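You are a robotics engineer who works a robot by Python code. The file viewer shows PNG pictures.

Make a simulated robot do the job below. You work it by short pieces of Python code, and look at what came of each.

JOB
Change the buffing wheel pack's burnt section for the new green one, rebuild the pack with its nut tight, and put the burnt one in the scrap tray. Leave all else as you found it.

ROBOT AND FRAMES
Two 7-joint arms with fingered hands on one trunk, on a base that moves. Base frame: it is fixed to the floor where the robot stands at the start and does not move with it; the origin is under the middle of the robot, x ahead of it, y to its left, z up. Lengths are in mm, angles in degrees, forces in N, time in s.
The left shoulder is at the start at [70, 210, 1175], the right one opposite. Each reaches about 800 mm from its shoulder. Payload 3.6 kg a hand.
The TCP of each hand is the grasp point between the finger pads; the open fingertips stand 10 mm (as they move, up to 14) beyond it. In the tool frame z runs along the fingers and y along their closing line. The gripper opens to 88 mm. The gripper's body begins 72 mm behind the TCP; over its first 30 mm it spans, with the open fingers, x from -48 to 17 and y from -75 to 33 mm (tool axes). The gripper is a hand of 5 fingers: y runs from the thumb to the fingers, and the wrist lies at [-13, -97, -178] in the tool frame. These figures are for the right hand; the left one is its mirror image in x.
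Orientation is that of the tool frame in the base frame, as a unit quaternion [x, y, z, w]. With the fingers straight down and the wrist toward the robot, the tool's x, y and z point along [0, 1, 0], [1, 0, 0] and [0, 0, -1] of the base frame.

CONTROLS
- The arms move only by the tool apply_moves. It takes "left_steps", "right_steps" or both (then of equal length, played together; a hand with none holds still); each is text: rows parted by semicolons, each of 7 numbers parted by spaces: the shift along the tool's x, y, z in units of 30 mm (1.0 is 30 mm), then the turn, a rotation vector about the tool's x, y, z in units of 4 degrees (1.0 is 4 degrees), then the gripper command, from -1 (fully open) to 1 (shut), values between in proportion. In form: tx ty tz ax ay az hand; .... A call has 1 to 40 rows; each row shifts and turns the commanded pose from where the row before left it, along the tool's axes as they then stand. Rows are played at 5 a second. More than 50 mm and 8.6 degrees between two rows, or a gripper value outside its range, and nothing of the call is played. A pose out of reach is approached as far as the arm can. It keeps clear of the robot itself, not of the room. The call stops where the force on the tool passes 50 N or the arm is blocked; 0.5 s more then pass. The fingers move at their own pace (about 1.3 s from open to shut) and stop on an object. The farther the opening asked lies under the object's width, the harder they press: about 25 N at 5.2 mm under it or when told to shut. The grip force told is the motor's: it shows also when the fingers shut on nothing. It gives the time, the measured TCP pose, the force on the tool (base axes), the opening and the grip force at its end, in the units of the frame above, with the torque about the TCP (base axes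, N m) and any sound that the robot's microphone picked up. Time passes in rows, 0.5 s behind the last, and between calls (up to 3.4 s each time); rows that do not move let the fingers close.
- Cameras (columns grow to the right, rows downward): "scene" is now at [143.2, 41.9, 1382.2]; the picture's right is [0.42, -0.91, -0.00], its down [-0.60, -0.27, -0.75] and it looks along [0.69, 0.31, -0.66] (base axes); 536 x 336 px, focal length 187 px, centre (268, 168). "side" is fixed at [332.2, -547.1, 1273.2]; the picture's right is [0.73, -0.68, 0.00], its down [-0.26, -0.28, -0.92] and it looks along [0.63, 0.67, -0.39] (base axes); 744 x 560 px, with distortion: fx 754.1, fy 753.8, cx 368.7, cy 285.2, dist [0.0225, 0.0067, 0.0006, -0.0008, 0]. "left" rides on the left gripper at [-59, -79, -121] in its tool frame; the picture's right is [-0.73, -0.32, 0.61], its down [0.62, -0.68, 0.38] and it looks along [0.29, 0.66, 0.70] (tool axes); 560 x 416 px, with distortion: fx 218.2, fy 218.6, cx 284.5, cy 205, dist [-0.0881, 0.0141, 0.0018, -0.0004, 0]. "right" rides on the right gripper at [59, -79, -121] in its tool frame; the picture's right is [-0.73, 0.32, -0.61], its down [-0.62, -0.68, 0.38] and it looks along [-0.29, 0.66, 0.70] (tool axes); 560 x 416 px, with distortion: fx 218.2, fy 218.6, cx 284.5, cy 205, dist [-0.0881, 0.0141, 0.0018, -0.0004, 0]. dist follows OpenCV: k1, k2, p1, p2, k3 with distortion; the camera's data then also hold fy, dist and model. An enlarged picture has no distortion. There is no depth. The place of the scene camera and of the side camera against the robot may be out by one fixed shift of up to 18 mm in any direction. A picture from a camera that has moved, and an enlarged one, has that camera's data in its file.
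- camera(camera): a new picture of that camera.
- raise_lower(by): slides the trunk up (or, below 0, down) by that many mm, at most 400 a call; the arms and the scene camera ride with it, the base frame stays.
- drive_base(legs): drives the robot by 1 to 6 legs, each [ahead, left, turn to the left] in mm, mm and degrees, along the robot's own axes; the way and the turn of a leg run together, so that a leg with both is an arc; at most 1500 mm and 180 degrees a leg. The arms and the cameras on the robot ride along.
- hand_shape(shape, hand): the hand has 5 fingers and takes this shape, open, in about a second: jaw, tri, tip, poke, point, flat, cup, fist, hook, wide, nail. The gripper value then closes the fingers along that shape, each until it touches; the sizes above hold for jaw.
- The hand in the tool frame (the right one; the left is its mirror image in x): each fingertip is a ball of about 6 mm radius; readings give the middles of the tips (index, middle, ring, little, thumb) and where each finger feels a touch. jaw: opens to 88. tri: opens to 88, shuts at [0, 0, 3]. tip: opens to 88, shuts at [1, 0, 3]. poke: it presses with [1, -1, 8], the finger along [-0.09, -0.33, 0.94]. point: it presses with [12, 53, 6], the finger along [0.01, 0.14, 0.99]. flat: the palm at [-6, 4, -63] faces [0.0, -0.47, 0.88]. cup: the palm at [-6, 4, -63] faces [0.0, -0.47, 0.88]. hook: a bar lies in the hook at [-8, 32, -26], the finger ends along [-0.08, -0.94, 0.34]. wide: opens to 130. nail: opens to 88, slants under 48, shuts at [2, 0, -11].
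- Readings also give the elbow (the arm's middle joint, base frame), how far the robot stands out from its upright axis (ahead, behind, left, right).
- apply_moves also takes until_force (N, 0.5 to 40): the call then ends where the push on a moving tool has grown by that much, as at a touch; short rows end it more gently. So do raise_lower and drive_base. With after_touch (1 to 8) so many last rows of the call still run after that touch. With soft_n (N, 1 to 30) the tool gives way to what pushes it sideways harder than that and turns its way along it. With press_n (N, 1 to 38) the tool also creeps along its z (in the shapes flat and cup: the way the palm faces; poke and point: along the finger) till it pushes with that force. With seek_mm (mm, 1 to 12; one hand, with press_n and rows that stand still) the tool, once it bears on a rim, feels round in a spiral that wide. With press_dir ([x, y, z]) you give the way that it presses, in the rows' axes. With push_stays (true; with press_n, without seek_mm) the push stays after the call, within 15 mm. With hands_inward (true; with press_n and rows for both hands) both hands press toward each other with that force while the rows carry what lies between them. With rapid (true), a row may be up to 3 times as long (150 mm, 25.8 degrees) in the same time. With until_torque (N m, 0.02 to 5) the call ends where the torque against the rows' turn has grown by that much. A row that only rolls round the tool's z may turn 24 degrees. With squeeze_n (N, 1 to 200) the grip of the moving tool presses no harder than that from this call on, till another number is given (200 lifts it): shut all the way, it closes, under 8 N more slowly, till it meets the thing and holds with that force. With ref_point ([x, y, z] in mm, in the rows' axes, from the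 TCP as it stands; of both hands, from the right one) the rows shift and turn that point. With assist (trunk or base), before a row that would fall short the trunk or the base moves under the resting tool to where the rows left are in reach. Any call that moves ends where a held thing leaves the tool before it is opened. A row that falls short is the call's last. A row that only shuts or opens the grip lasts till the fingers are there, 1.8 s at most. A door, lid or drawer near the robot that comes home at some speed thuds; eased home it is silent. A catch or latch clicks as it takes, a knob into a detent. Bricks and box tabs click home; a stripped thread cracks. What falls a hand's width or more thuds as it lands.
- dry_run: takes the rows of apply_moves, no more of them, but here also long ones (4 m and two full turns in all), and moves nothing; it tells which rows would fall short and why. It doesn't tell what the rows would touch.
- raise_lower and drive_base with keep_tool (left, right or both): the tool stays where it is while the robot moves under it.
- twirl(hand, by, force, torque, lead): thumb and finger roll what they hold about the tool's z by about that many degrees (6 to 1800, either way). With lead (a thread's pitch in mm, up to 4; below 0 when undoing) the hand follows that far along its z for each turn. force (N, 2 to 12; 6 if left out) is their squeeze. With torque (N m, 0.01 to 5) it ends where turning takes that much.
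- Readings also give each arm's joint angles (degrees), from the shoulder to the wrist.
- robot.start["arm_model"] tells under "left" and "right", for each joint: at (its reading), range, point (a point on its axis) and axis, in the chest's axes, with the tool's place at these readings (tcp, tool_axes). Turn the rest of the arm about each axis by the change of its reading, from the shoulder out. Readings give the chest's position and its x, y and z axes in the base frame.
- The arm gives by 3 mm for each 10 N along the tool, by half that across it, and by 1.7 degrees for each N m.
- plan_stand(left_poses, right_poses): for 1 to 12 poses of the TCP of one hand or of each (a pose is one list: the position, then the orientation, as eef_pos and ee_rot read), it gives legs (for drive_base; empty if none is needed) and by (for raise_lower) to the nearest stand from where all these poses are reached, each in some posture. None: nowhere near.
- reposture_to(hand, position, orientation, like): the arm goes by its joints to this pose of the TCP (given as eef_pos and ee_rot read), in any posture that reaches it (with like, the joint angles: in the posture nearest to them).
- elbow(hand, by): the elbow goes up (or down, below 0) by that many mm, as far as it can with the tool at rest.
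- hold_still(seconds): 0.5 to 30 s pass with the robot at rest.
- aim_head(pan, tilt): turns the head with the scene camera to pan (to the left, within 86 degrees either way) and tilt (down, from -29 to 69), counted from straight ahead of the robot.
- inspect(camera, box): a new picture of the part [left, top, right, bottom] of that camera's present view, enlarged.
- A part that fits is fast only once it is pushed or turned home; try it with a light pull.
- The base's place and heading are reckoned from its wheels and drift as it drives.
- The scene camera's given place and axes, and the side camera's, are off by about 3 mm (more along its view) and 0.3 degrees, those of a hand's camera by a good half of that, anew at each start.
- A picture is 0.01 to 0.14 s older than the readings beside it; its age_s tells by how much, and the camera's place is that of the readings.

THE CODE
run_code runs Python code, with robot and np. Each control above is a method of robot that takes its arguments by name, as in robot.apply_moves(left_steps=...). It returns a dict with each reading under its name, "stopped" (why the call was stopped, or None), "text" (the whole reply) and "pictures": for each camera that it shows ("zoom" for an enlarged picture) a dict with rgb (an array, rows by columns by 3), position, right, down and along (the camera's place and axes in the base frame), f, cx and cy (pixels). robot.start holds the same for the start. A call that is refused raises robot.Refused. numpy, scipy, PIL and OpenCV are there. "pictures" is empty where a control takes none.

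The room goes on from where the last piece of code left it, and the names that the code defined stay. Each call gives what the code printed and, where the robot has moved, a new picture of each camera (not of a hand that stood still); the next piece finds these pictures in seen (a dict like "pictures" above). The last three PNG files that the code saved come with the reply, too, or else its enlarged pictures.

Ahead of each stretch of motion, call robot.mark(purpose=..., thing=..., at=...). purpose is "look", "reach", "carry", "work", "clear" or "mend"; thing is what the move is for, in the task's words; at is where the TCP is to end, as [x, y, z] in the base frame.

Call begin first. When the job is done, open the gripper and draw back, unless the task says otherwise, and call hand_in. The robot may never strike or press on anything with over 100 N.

Request:
begin()

```text
The code runs in /workdir/runs/start0.
time_s: 0.0
left_eef_pos: [574.0, 394.4, 942.8]
left_ee_rot: [0.707, 0.707, -0.001, -0.001]
left_wrist_force: [0.1, -0.1, -0.4]
left_torque: [-0.01, 0.0, 0.01]
left_grip_width: 87.7
left_grip_force: 0.0
left_shape: jaw
left_fingertips: [[-4.9, 49.2, 1.5], [8.4, 50.1, 3.2], [23.1, 49.8, -0.7], [36.3, 47.9, -15.5], [0.1, -49.5, 0.6]]
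left_joint angles: [37.9, 58.7, -27.0, 93.4, 54.8, -69.8, 17.7]
left_elbow: [193.0, 464.4, 1055.2]
right_eef_pos: [555.1, -84.0, 942.0]
right_ee_rot: [0.707, 0.707, -0.001, 0.0]
right_wrist_force: [0.4, -0.1, -0.3]
right_torque: [0.03, -0.04, -0.01]
right_grip_width: 87.6
right_grip_force: 0.0
right_shape: jaw
right_fingertips: [[4.5, 49.5, 2.3], [-9.0, 50.4, 2.9], [-22.5, 49.4, 1.2], [-36.4, 48.1, -16.7], [0.0, -50.2, 1.3]]
right_joint angles: [85.4, 35.0, -94.0, 106.4, -131.9, 74.9, -101.6]
right_elbow: [337.2, -363.3, 1151.9]
trunk travel left (down, up): [-711.0, 229.0]
robot x, y, heading: [0.0, 0.3, 0.1]
stands out: [638.0, 267.0, 539.0, 423.0]
chest position: [3.3, 1.3, 1174.0]
chest axes: [[1.0, 0.0, -0.003], [0.0, 1.0, -0.0009], [0.003, 0.0009, 1.0]]
head pan, tilt: [24.5, 40.9]
at 0 s; pictures: scene, right, left, side
```

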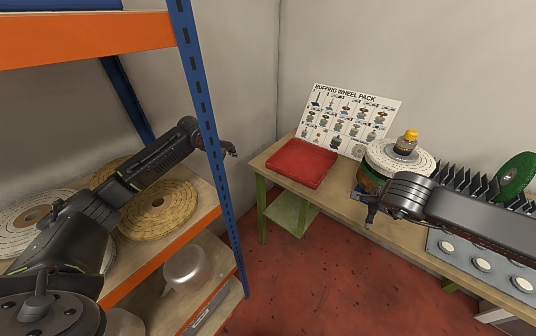

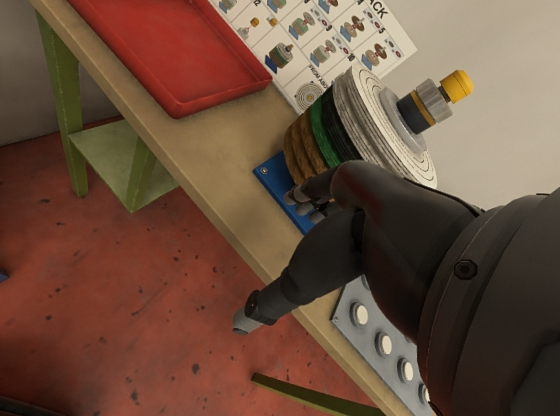

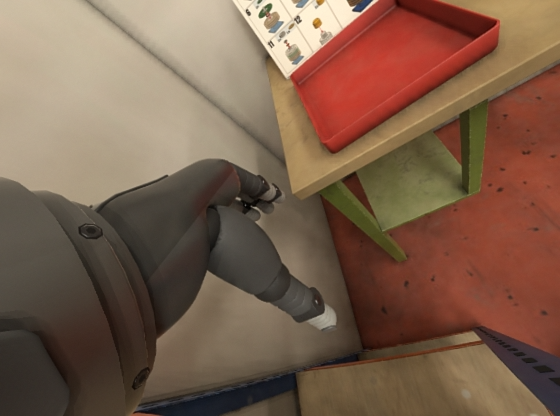

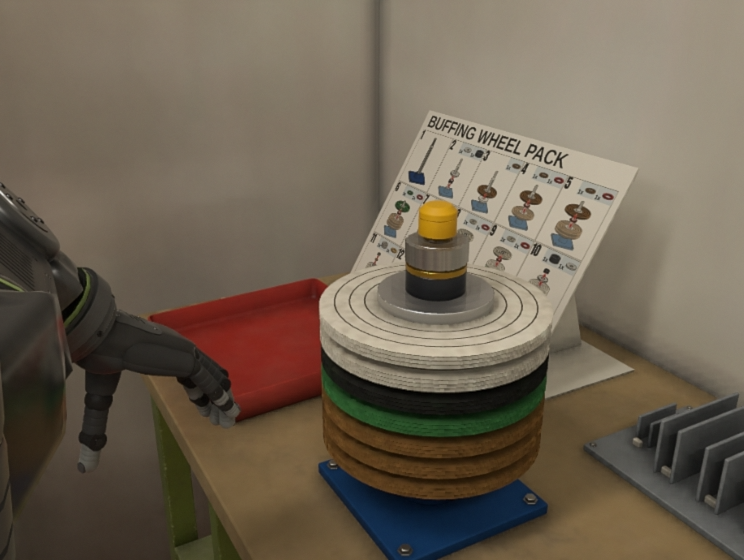

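```python
from PIL import Image
import cv2
print(robot.start.keys())
for k,v in robot.start['pictures'].items():
    print(k, {a:b for a,b in v.items() if a!='rgb'})
r=robot.inspect(camera='side', box=[350,100,650,330])
Image.fromarray(r['pictures']['zoom']['rgb']).save('a.png'); print(r['pictures']['zoom']['rgb'].shape)
r=robot.inspect(camera='scene', box=[290,75,410,170])
Image.fromarray(r['pictures']['zoom']['rgb']).save('b.png')
r=robot.inspect(camera='side', box=[300,190,570,520])
Image.fromarray(r['pictures']['zoom']['rgb']).save('c.png')
print(r['text'])
print(robot.start['arm_model'])
```

```text
dict_keys(['stopped', 'text', 'time_s', 'left_eef_pos', 'left_ee_rot', 'left_wrist_force', 'left_torque', 'left_grip_width', 'left_grip_force', 'left_shape', 'left_fingertips', 'left_joint angles', 'left_elbow', 'right_eef_pos', 'right_ee_rot', 'right_wrist_force', 'right_torque', 'right_grip_width', 'right_grip_force', 'right_shape', 'right_fingertips', 'right_joint angles', 'right_elbow', 'trunk travel left (down, up)', 'robot x, y, heading', 'stands out', 'chest position', 'chest axes', 'head pan, tilt', 'pictures', 'arm_model'])
scene {'position': array([ 143.2,   41.9, 1382.2]), 'right': array([ 4.152e-01, -9.097e-01, -4.000e-04]), 'down': array([-0.5984, -0.2728, -0.7533]), 'along': array([ 0.6852,  0.313 , -0.6577]), 'f': 186.6, 'cx': 268.0, 'cy': 168.0, 'age_s': 0.031}
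right {'position': array([ 475.8,  -23.6, 1063.8]), 'right': array([ 0.3212, -0.7264,  0.6076]), 'down': array([-0.6822, -0.6225, -0.3837]), 'along': array([ 0.6569, -0.2912, -0.6955]), 'f': 218.2, 'cx': 284.5, 'cy': 205.0, 'fy': 218.6, 'dist': array([-0.0881,  0.0141,  0.0018, -0.0004,  0.    ]), 'model': 'radial', 'age_s': 0.017}
left {'position': array([ 496.8,  334.3, 1061.3]), 'right': array([-0.324 , -0.7258, -0.6069]), 'down': array([-0.6815,  0.624 , -0.3824]), 'along': array([ 0.6561,  0.2897, -0.6968]), 'f': 218.2, 'cx': 284.5, 'cy': 205.0, 'fy': 218.6, 'dist': array([-0.0881,  0.0141,  0.0018, -0.0004,  0.    ]), 'model': 'radial', 'age_s': 0.043}
side {'position': array([ 332.2, -547.1, 1273.2]), 'right': array([ 0.731 , -0.6824,  0.    ]), 'down': array([-0.2646, -0.2834, -0.9218]), 'along': array([ 0.629 ,  0.6738, -0.3877]), 'f': 754.1, 'cx': 368.7, 'cy': 285.2, 'fy': 753.8, 'dist': array([ 0.0225,  0.0067,  0.0006, -0.0008,  0.    ]), 'model': 'radial', 'age_s': 0.015}
(564, 744, 3)
1.71 times; it has an f, cx and cy of its own
{'left': {'at': [37.87, 58.65, -27.0, 93.36, 54.79, -69.83, 17.71], 'range': [[-66.0, 170.0], [-23.0, 147.0], [-147.0, 147.0], [2.0, 144.0], [-164.0, 164.0], [-81.0, 81.0], [-172.0, 172.0]], 'point': [[66.5, 141.3, 0.5], [66.5, 209.2, 0.5], [96.0, 287.9, -37.1], [192.2, 464.4, -117.8], [288.9, 462.2, -104.4], [471.2, 405.6, -51.5], [504.5, 405.6, -95.3]], 'axis': [[0.0, -1.0, -0.0009], [0.7876, -0.0006, 0.6162], [-0.3205, -0.8544, 0.4089], [0.1114, -0.4627, -0.8795], [-0.9203, 0.286, -0.267], [-0.2423, -0.9524, -0.1851], [-0.6057, -0.0006, 0.7957]], 'slides': [False, False, False, False, False, False, False], 'tcp': [568.9, 393.1, -228.9], 'tool_axes': [[0.0002, 1.0, 0.0009], [1.0, -0.0002, 0.0049], [0.0049, 0.0009, -1.0]]}, 'right':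 {'at': [85.41, 35.02, -93.95, 106.37, -131.9, 74.89, -101.55], 'range': [[-66.0, 170.0], [-23.0, 147.0], [-147.0, 147.0], [2.0, 144.0], [-164.0, 164.0], [-81.0, 81.0], [-172.0, 172.0]], 'point': [[66.5, -143.4, 0.2], [66.5, -211.4, 0.2], [141.7, -264.2, -5.7], [333.5, -363.6, -22.6], [390.0, -284.8, -33.7], [451.9, -97.5, -51.4], [485.2, -97.5, -95.2]], 'axis': [[0.0, -1.0, -0.0009], [-0.0771, 0.0009, -0.997], [0.8165, -0.5738, -0.0637], [0.1163, 0.0555, 0.9917], [0.3123, 0.9457, -0.0896], [-0.7795, 0.2012, -0.5932], [0.6056, 0.0003, -0.7957]], 'slides': [False, False, False, False, False, False, False], 'tcp': [549.6, -84.8, -228.8], 'tool_axes': [[0.0006, 1.0, 0.0008], [1.0, -0.0006, 0.0048], [0.0048, 0.0008, -1.0]]}}
at 0 s; pictures: a.png, b.png, c.png
```

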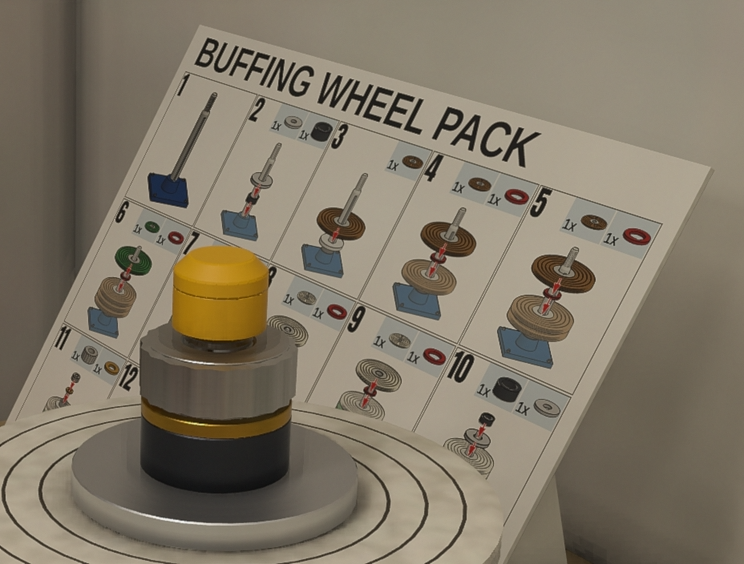

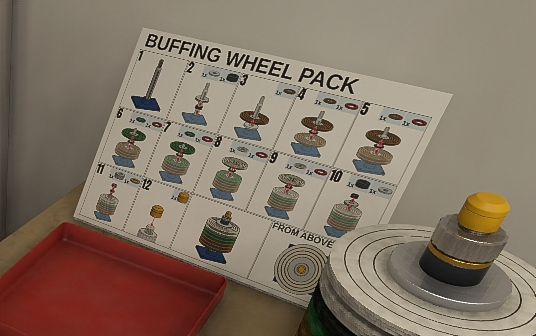

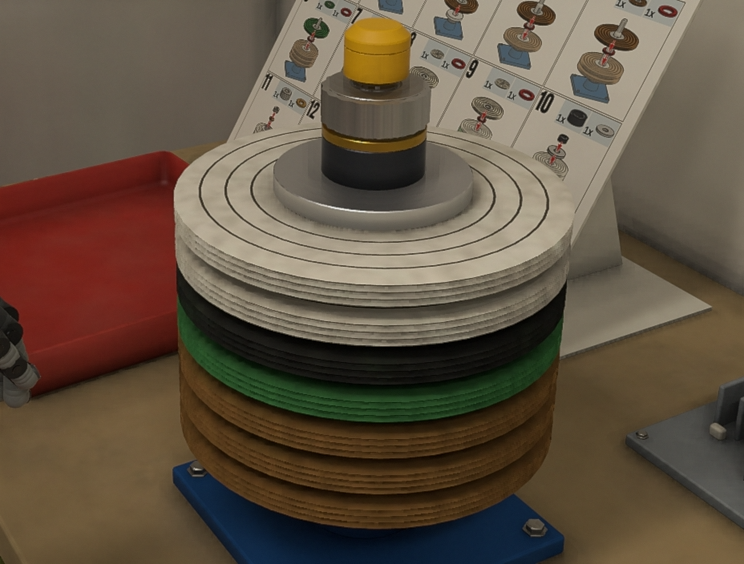

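```python
def zoom(cam, box, name, up=1):
    r=robot.inspect(camera=cam, box=box)
    p=r['pictures']['zoom']
    im=Image.fromarray(p['rgb'])
    if up!=1: im=im.resize((int(im.width*up),int(im.height*up)),Image.LANCZOS)
    im.save(name)
    return p
zoom('scene',[300,92,362,132],'a.png',2)
zoom('scene',[300,118,372,163],'b.png',2)
zoom('scene',[400,130,536,336],'c.png',2)
```

```text
at 0 s; pictures: a.png, b.png, c.png
```

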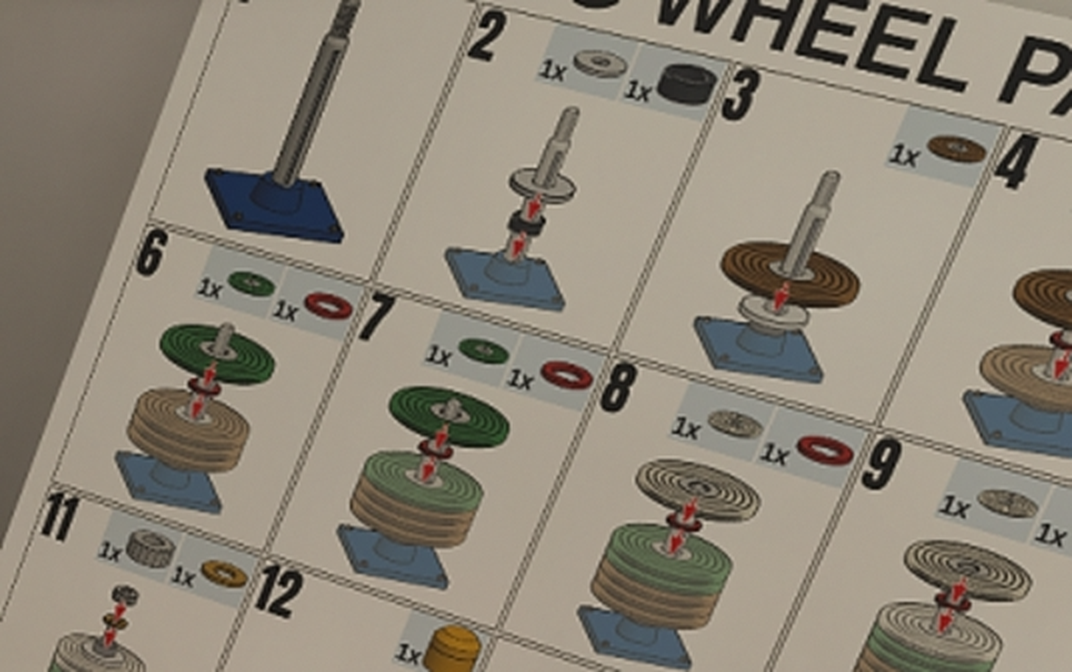

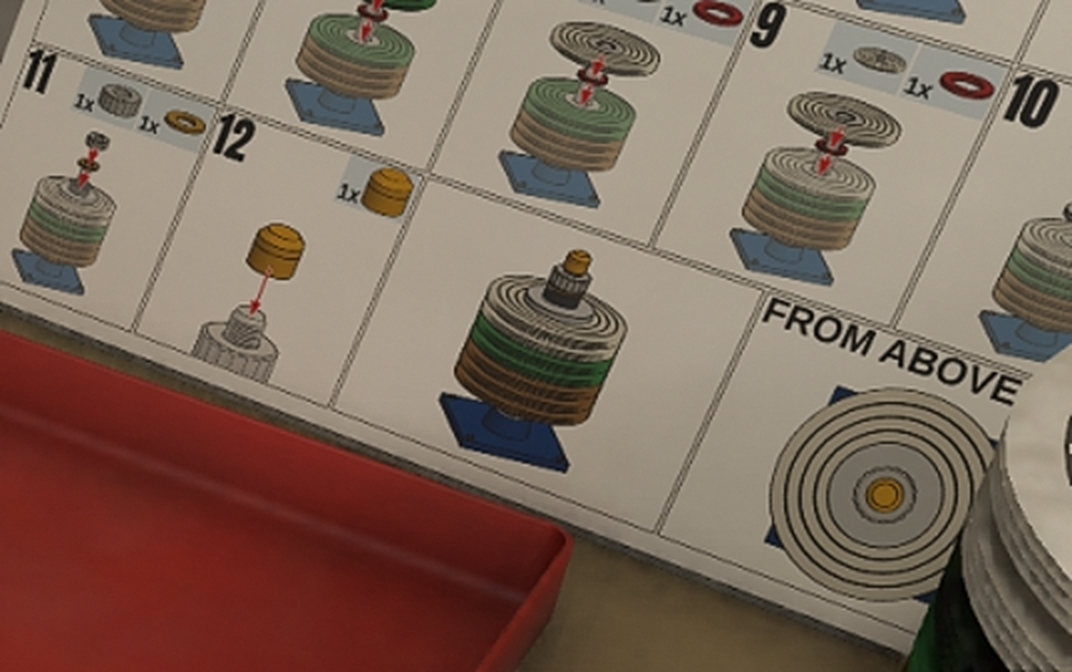

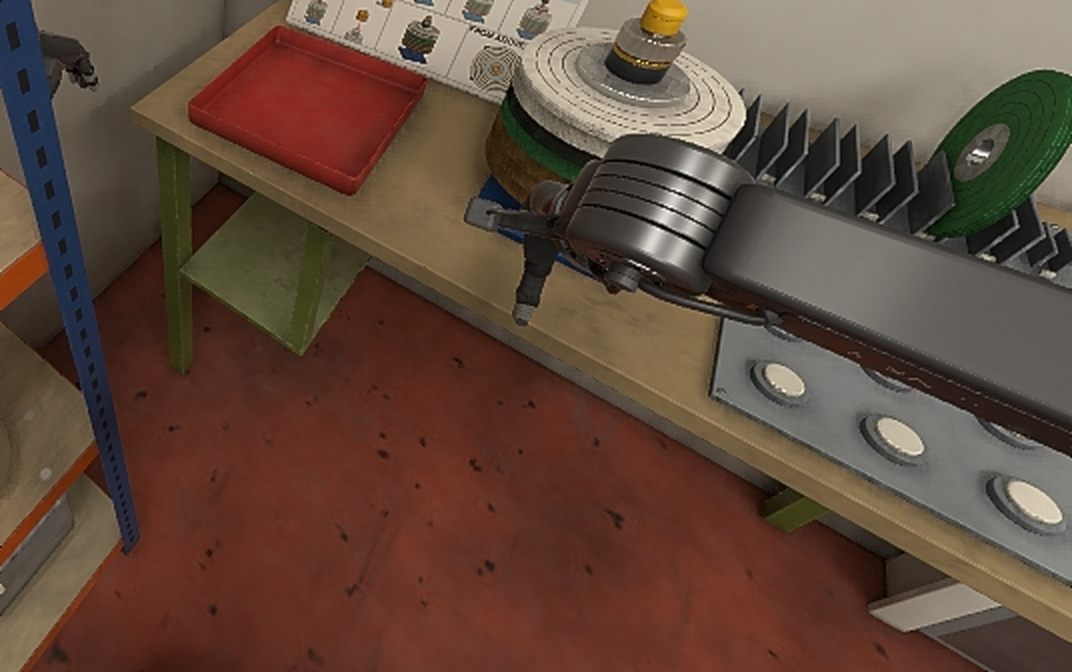

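```python
robot.mark(purpose='look', thing='rack with the new green section and the parts stand', at=[555,-84,942])
r=robot.aim_head(pan=-22, tilt=40)
print(r['text'])
```

```text
time_s: 1.5
left_eef_pos: [573.8, 394.2, 942.7]
left_ee_rot: [0.707, 0.707, -0.001, -0.001]
left_wrist_force: [0.0, -0.1, 0.8]
left_torque: [0.02, -0.01, 0.0]
left_grip_width: 87.7
left_grip_force: 0.1
left_shape: jaw
left_fingertips: [[-4.9, 49.2, 1.5], [8.4, 50.1, 3.2], [23.1, 49.8, -0.7], [36.3, 47.9, -15.5], [0.1, -49.5, 0.6]]
left_joint angles: [37.9, 58.6, -27.0, 93.4, 54.8, -69.9, 17.7]
left_elbow: [193.0, 464.4, 1055.2]
right_eef_pos: [554.8, -84.2, 941.7]
right_ee_rot: [0.707, 0.707, -0.001, 0.0]
right_wrist_force: [1.1, -0.5, -0.2]
right_torque: [0.03, 0.01, 0.0]
right_grip_width: 87.6
right_grip_force: 0.1
right_shape: jaw
right_fingertips: [[4.5, 49.5, 2.3], [-9.0, 50.4, 2.9], [-22.5, 49.4, 1.2], [-36.4, 48.1, -16.7], [0.0, -50.2, 1.3]]
right_joint angles: [85.4, 35.0, -94.0, 106.4, -131.9, 74.9, -101.6]
right_elbow: [337.2, -363.3, 1151.9]
trunk travel left (down, up): [-711.0, 229.0]
robot x, y, heading: [0.0, 0.3, 0.1]
stands out: [638.0, 267.0, 539.0, 423.0]
chest position: [3.3, 1.2, 1174.0]
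chest axes: [[1.0, 0.0, -0.003], [0.0, 1.0, -0.0009], [0.003, 0.0009, 1.0]]
head pan, tilt: [-21.9, 40.0]
at 2 s; pictures: scene, side
```

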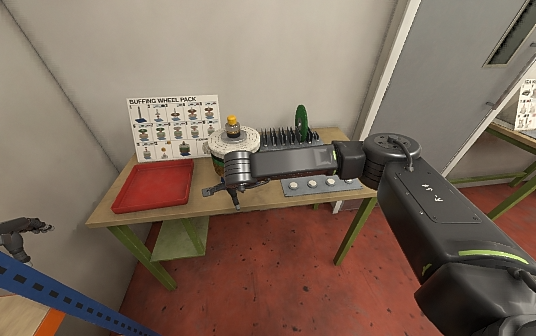

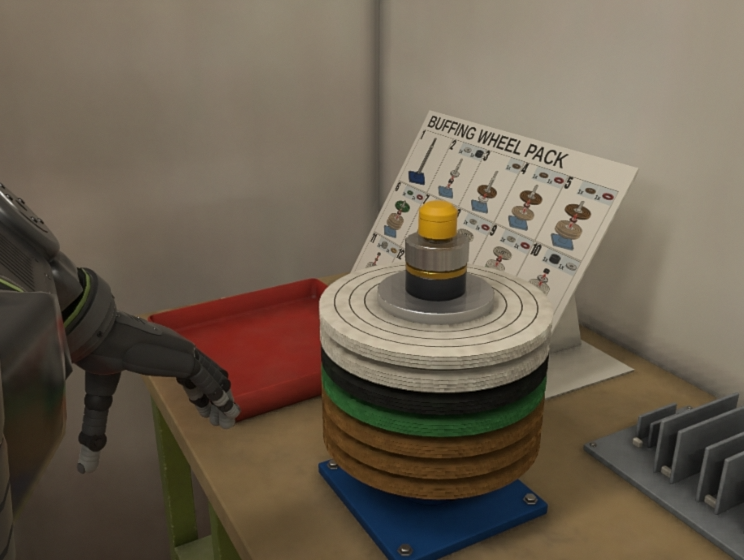

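```python
S0=seen['scene']; print({a:b for a,b in S0.items() if a!='rgb'})
pa=zoom('scene',[245,95,345,160],'a.png',2)
pb=zoom('scene',[270,150,380,210],'b.png',2)
pc=zoom('scene',[120,90,230,165],'c.png',2)
```

```text
{'position': array([ 145.8,  -35.6, 1383.8]), 'right': array([-0.3722, -0.9281,  0.0019]), 'down': array([-0.5989,  0.2386, -0.7644]), 'along': array([ 0.7091, -0.2857, -0.6447]), 'f': 186.6, 'cx': 268.0, 'cy': 168.0, 'age_s': 0.042}
at 2 s; pictures: a.png, b.png, c.png
```

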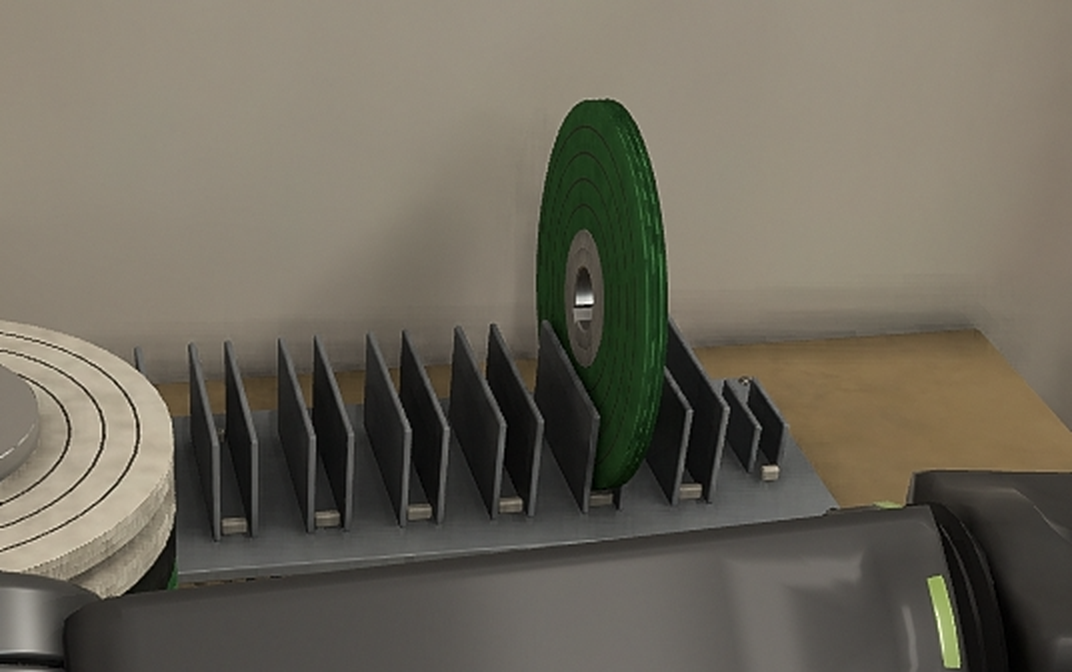

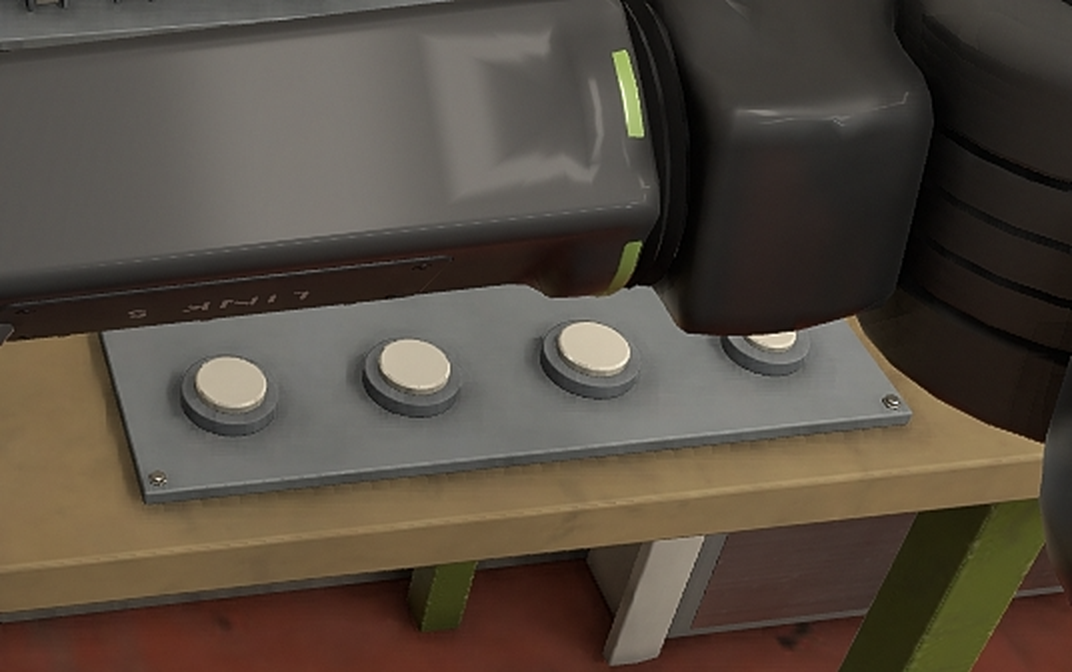

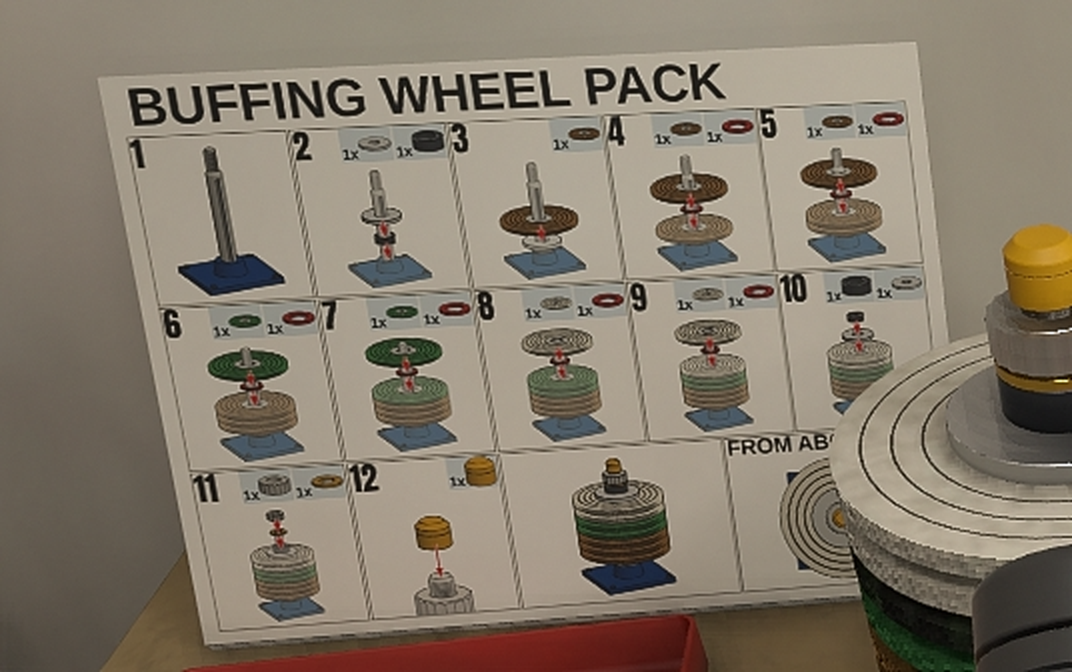

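```python
from scipy.spatial.transform import Rotation as Rot
from scipy.optimize import least_squares
np.set_printoptions(precision=2, suppress=True, linewidth=150)
def ray(p,u,v):
    f=p['f']; fy=p.get('fy',f)
    if p.get('dist') is not None:
        K=np.array([[f,0,p['cx']],[0,fy,p['cy']],[0,0,1.]])
        x,y=cv2.undistortPointsIter(np.array([[[u,v]]],float),K,np.array(p['dist'],float),None,None,(3,50,1e-9))[0,0]
    else:
        x=(u-p['cx'])/f; y=(v-p['cy'])/fy
    d=np.array(p['along'])+x*np.array(p['right'])+y*np.array(p['down'])
    return np.array(p['position'],float), d/np.linalg.norm(d)
def proj(p,P):
    P=np.atleast_2d(P).astype(float)-np.array(p['position'])
    z=P@np.array(p['along']); x=P@np.array(p['right'])/z; y=P@np.array(p['down'])/z
    if p.get('dist') is not None:
        k1,k2,p1,p2,k3=p['dist']; r2=x*x+y*y; s=1+k1*r2+k2*r2**2+k3*r2**3
        x,y=x*s+2*p1*x*y+p2*(r2+2*x*x), y*s+p1*(r2+2*y*y)+2*p2*x*y
    return np.c_[p['f']*x+p['cx'], p.get('fy',p['f'])*y+p['cy']]
def onz(p,u,v,z):
    o,d=ray(p,u,v); return o+d*(z-o[2])/d[2]
def tri(*obs):
    A=np.zeros((3,3)); b=np.zeros(3); rs=[]
    for p,u,v in obs:
        o,d=ray(p,u,v); M=np.eye(3)-np.outer(d,d); A+=M; b+=M@o; rs.append((o,M))
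    X=np.linalg.solve(A,b)
    return X,[round(float(np.linalg.norm(M@(X-o))),1) for o,M in rs]
def save(p,name,up=1):
    im=Image.fromarray(p['rgb'])
    if up!=1: im=im.resize((int(im.width*up),int(im.height*up)),Image.LANCZOS)
    im.save(name)
Z={}
Z['side_top']=zoom('side',[370,190,505,330],'a.png',1.5)
Z['scene_top']=zoom('scene',[205,108,265,158],'b.png',2)
Z['right_top']=zoom('right',[360,50,490,170],'c.png',2)
for k,p in Z.items(): print(k,p['rgb'].shape,{a:b for a,b in p.items() if a!='rgb'})
```

```text
side_top (564, 744, 3) {'position': array([ 332.2, -547.1, 1273.2]), 'right': array([ 0.73, -0.68,  0.  ]), 'down': array([-0.26, -0.28, -0.92]), 'along': array([ 0.63,  0.67, -0.39]), 'f': 3039.1, 'cx': 94.7, 'cy': 383.6, 'age_s': 0.026}
scene_top (336, 536, 3) {'position': array([ 145.8,  -35.6, 1383.8]), 'right': array([-0.37, -0.93,  0.  ]), 'down': array([-0.6 ,  0.24, -0.76]), 'along': array([ 0.71, -0.29, -0.64]), 'f': 1253.6, 'cx': 489.8, 'cy': 403.2, 'age_s': 0.042}
right_top (414, 560, 3) {'position': array([ 475.6,  -23.7, 1063.5]), 'right': array([ 0.32, -0.73,  0.61]), 'down': array([-0.68, -0.62, -0.38]), 'along': array([ 0.66, -0.29, -0.7 ]), 'f': 643.0, 'cx': -175.8, 'cy': 518.1, 'age_s': 0.028}
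at 2 s; pictures: a.png, b.png, c.png
```

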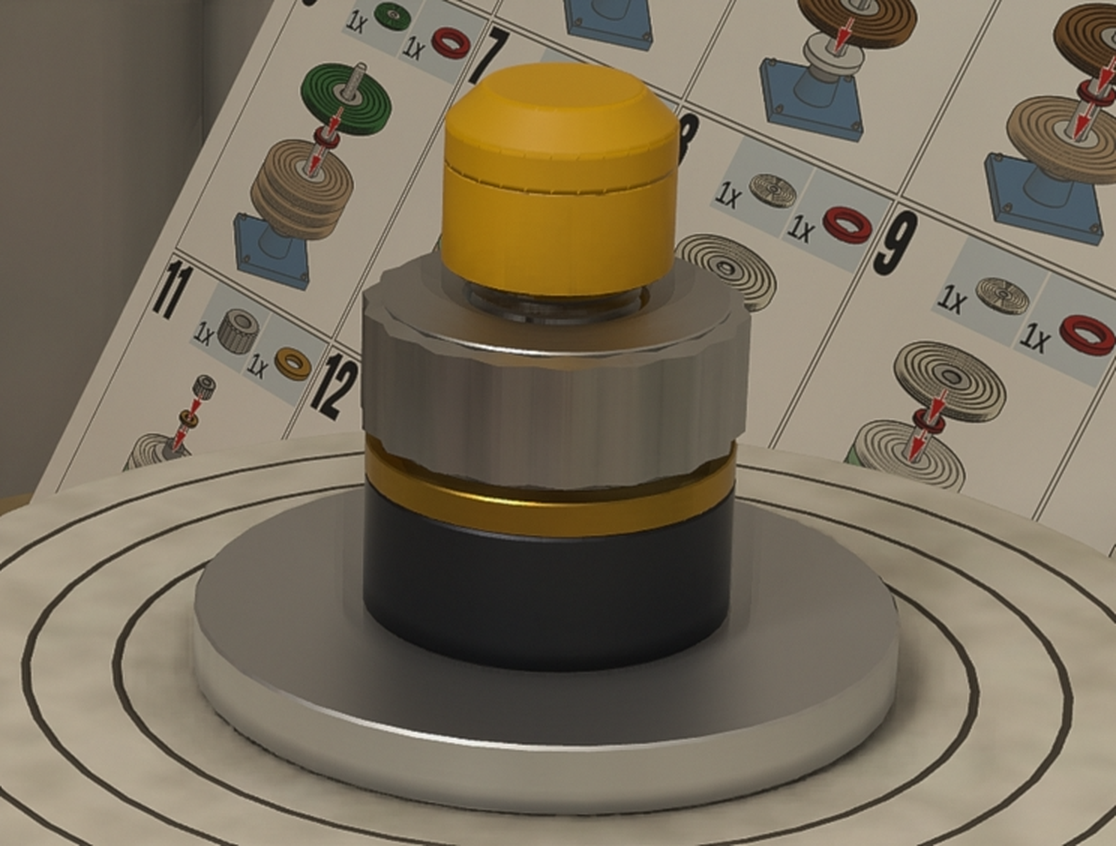

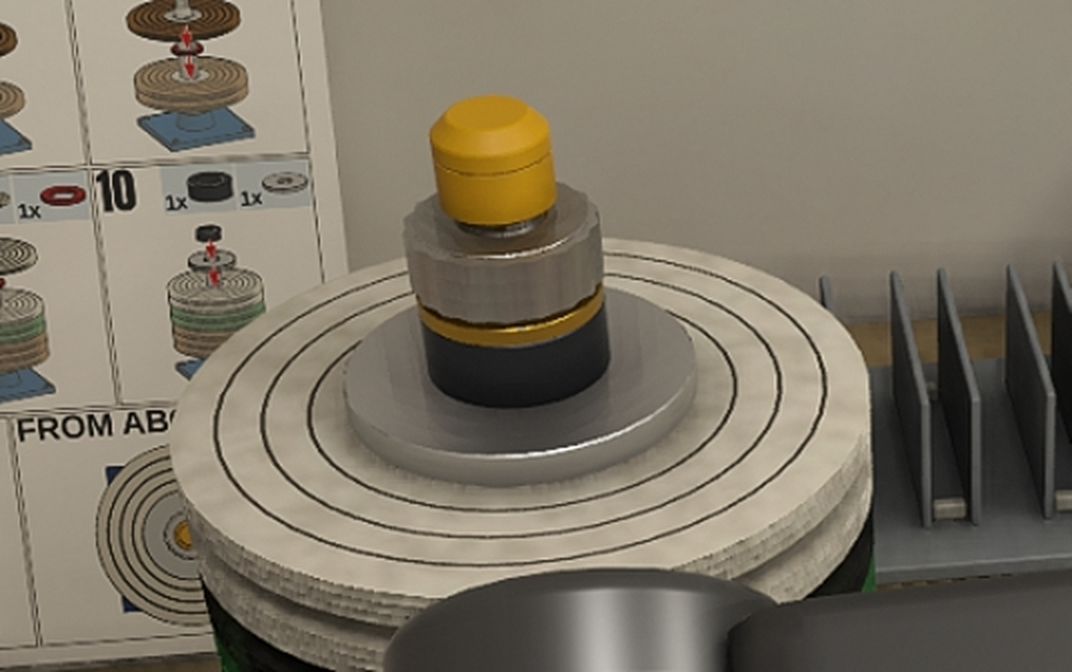

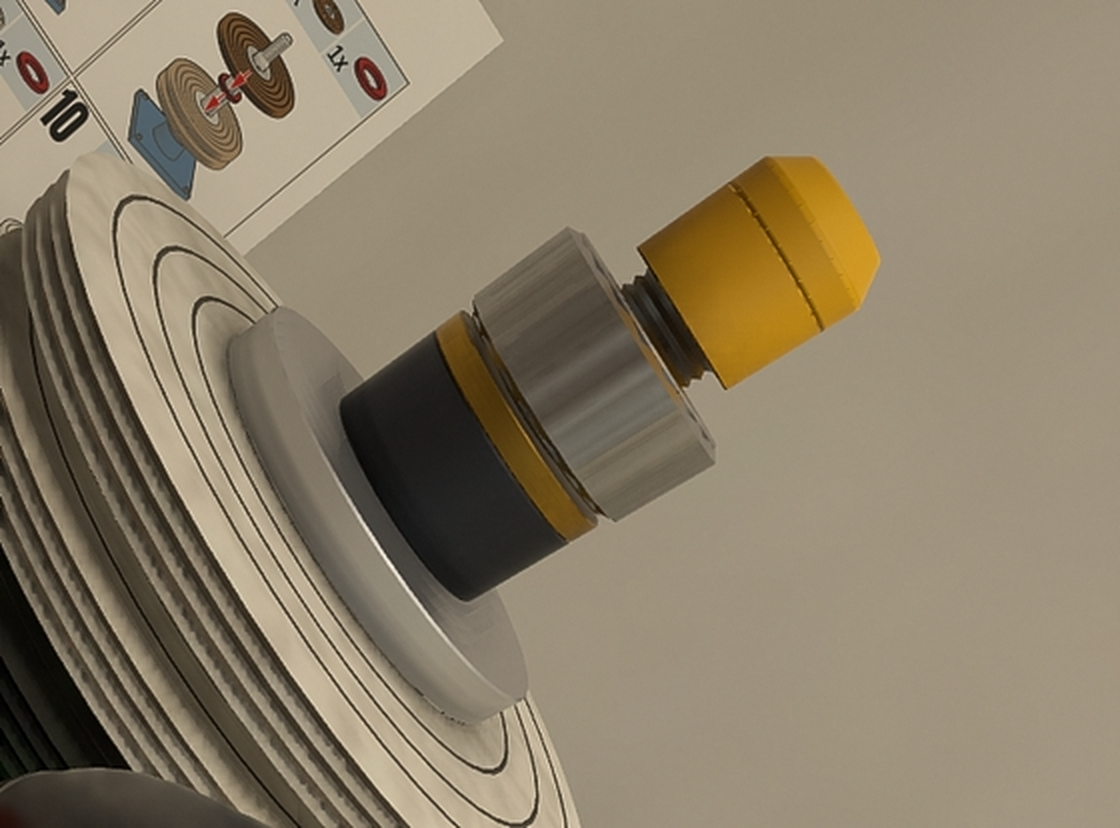

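```python
print('cap top', tri((Z['side_top'],566/1.5,85/1.5),(Z['scene_top'],489/2,112/2)))
print('cap top', tri((Z['side_top'],566/1.5,85/1.5),(Z['right_top'],846/2,208/2)))
print('cap top', tri((Z['scene_top'],489/2,112/2),(Z['right_top'],846/2,208/2)))
last=r0=robot.start
def pose(r,h):
    return np.array(r[h+'_eef_pos'],float), Rot.from_quat(r[h+'_ee_rot']).as_matrix()
r=robot.camera(camera='side'); print(r.keys())
Z['side_f']=zoom('side',[60,350,260,490],'a.png',1.5)
Z['scene_f']=zoom('scene',[195,170,255,220],'b.png',2)
Z['side_base']=zoom('side',[300,400,600,560],'c.png',1.5)
p,R=np.array([554.8, -84.2, 941.7]),Rot.from_quat([0.707, 0.707, -0.001, 0.0]).as_matrix()
tips=np.array([[4.5, 49.5, 2.3], [-9.0, 50.4, 2.9], [-22.5, 49.4, 1.2], [-36.4, 48.1, -16.7], [0.0, -50.2, 1.3]])@R.T+p
print(tips)
print(proj(Z['side_f'],tips)*1.5); print(proj(Z['scene_f'],tips)*2)
```

```text
cap top (array([ 781.71, -149.76, 1093.74]), [0.6, 0.6])
cap top (array([ 784.39, -148.29, 1091.28]), [2.2, 2.2])
cap top (array([ 789.16, -151.08, 1089.66]), [0.0, 0.0])
dict_keys(['stopped', 'text', 'taken', 'pictures'])
[[ 604.3   -79.7   939.32]
 [ 605.2   -93.2   938.74]
 [ 604.2  -106.7   940.46]
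 [ 602.92 -120.58  958.38]
 [ 504.6   -84.2   940.47]]
[[ 898.28  379.32]
 [ 955.81  417.81]
 [1002.61  448.61]
 [1043.68  382.13]
 [ 260.7   669.95]]
[[589.63 192.65]
 [642.28 177.74]
 [695.06 161.44]
 [743.24  98.59]
 [710.04 481.77]]
at 2 s; pictures: a.png, b.png, c.png
```

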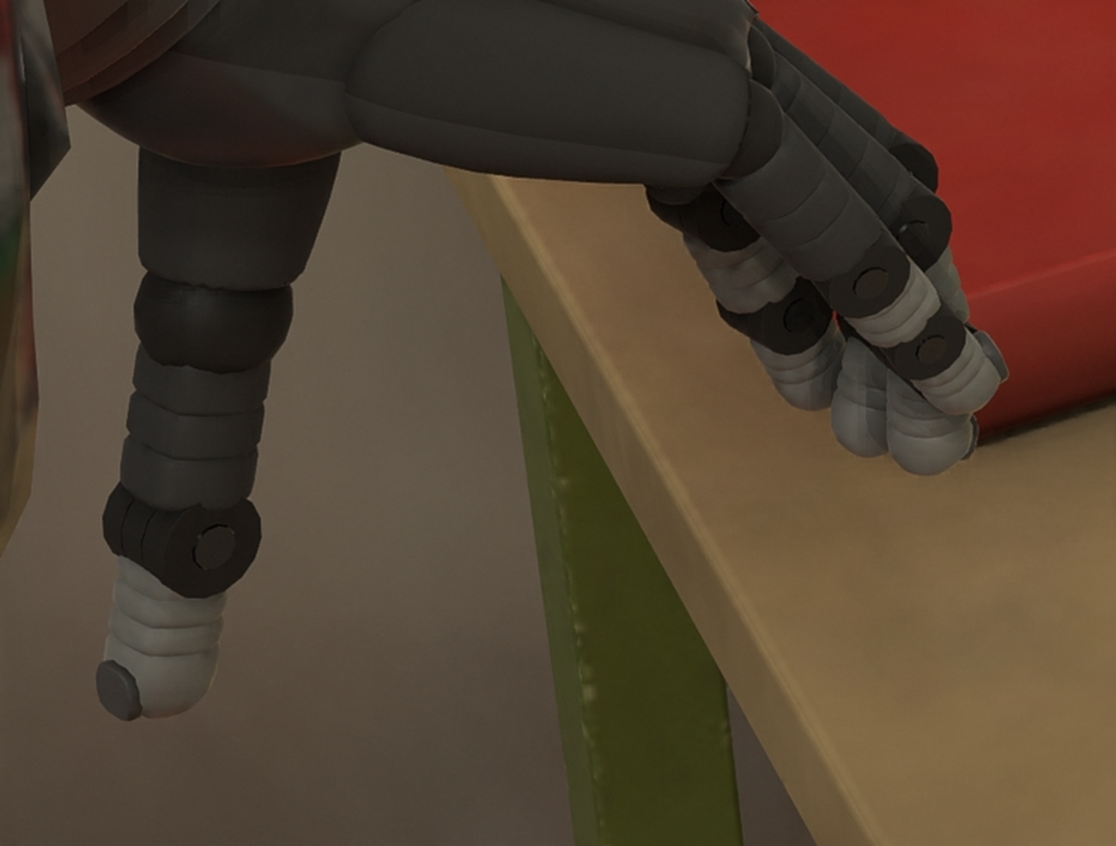

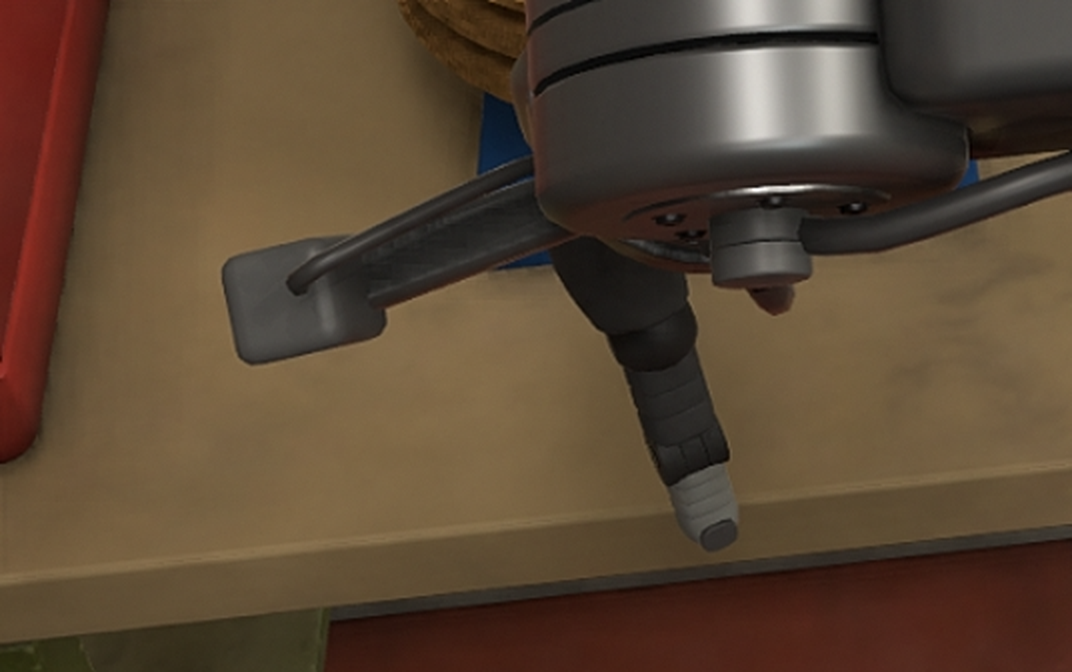

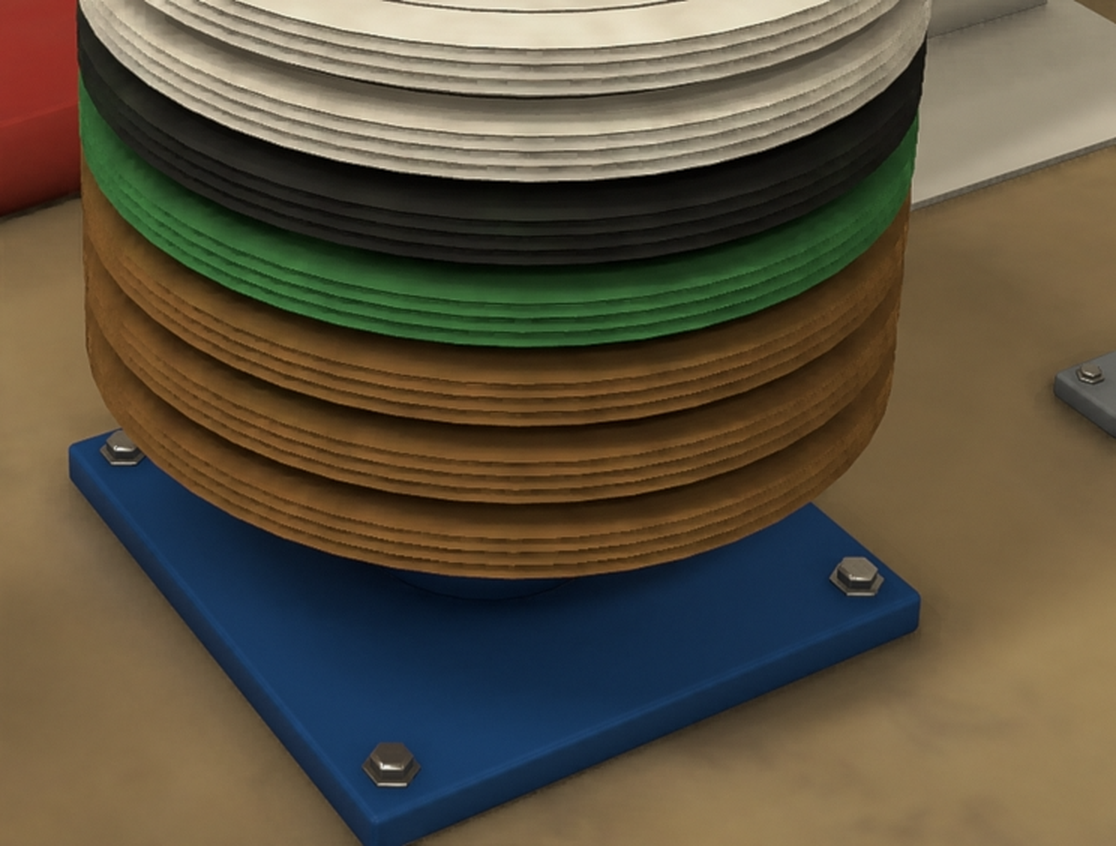

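```python
def sh(p,d):
    q=dict(p); q['position']=np.array(p['position'],float)+d; return q
def res(x):
    d=x[:3]; C=x[3:6]
    o=[]
    a=proj(sh(Z['side_f'],d),tips)*1.5-np.array([[803,372],[870,420],[927,435],[965,378],[165,670]])
    o+=list((a/7).ravel())
    o+=list(((proj(sh(Z['scene_f'],d),tips[4])*2-[708,520])/4).ravel()*2)
    o+=list(((proj(sh(Z['side_top'],d),C)*1.5-[566,85])/7).ravel())
    o+=list(((proj(sh(Z['scene_top'],d),C)*2-[489,112])/4).ravel())
    o+=list(((proj(Z['right_top'],C)*2-[846,208])/4).ravel())
    return o
s=least_squares(res,[0,0,0,785,-150,1090]); print(s.x, np.array(s.fun))
D=s.x[:3].copy()
# base plate etc
sb=sh(Z['side_base'],D)
sc=sh(S0,D); ss=sh(robot.start['pictures']['scene'],D); sd=sh(seen['side'],D)
# tray corners
Z['tray']=zoom('scene',[80,150,210,235],'a.png',2)
Z['side_rack']=zoom('side',[570,370,744,560],'b.png',1.5)
Z['left_tray']=zoom('left',[260,0,520,210],'c.png',2)
```

```text
[  11.74   -3.44   -3.59  793.76 -153.03 1090.06] [ 1.51  0.96  0.07 -0.35 -1.52  1.96 -1.39  0.5  -0.99  0.39 -0.56 -1.86 -0.15  0.6  -0.29 -0.62  0.08  0.09]
at 2 s; pictures: a.png, b.png, c.png
```

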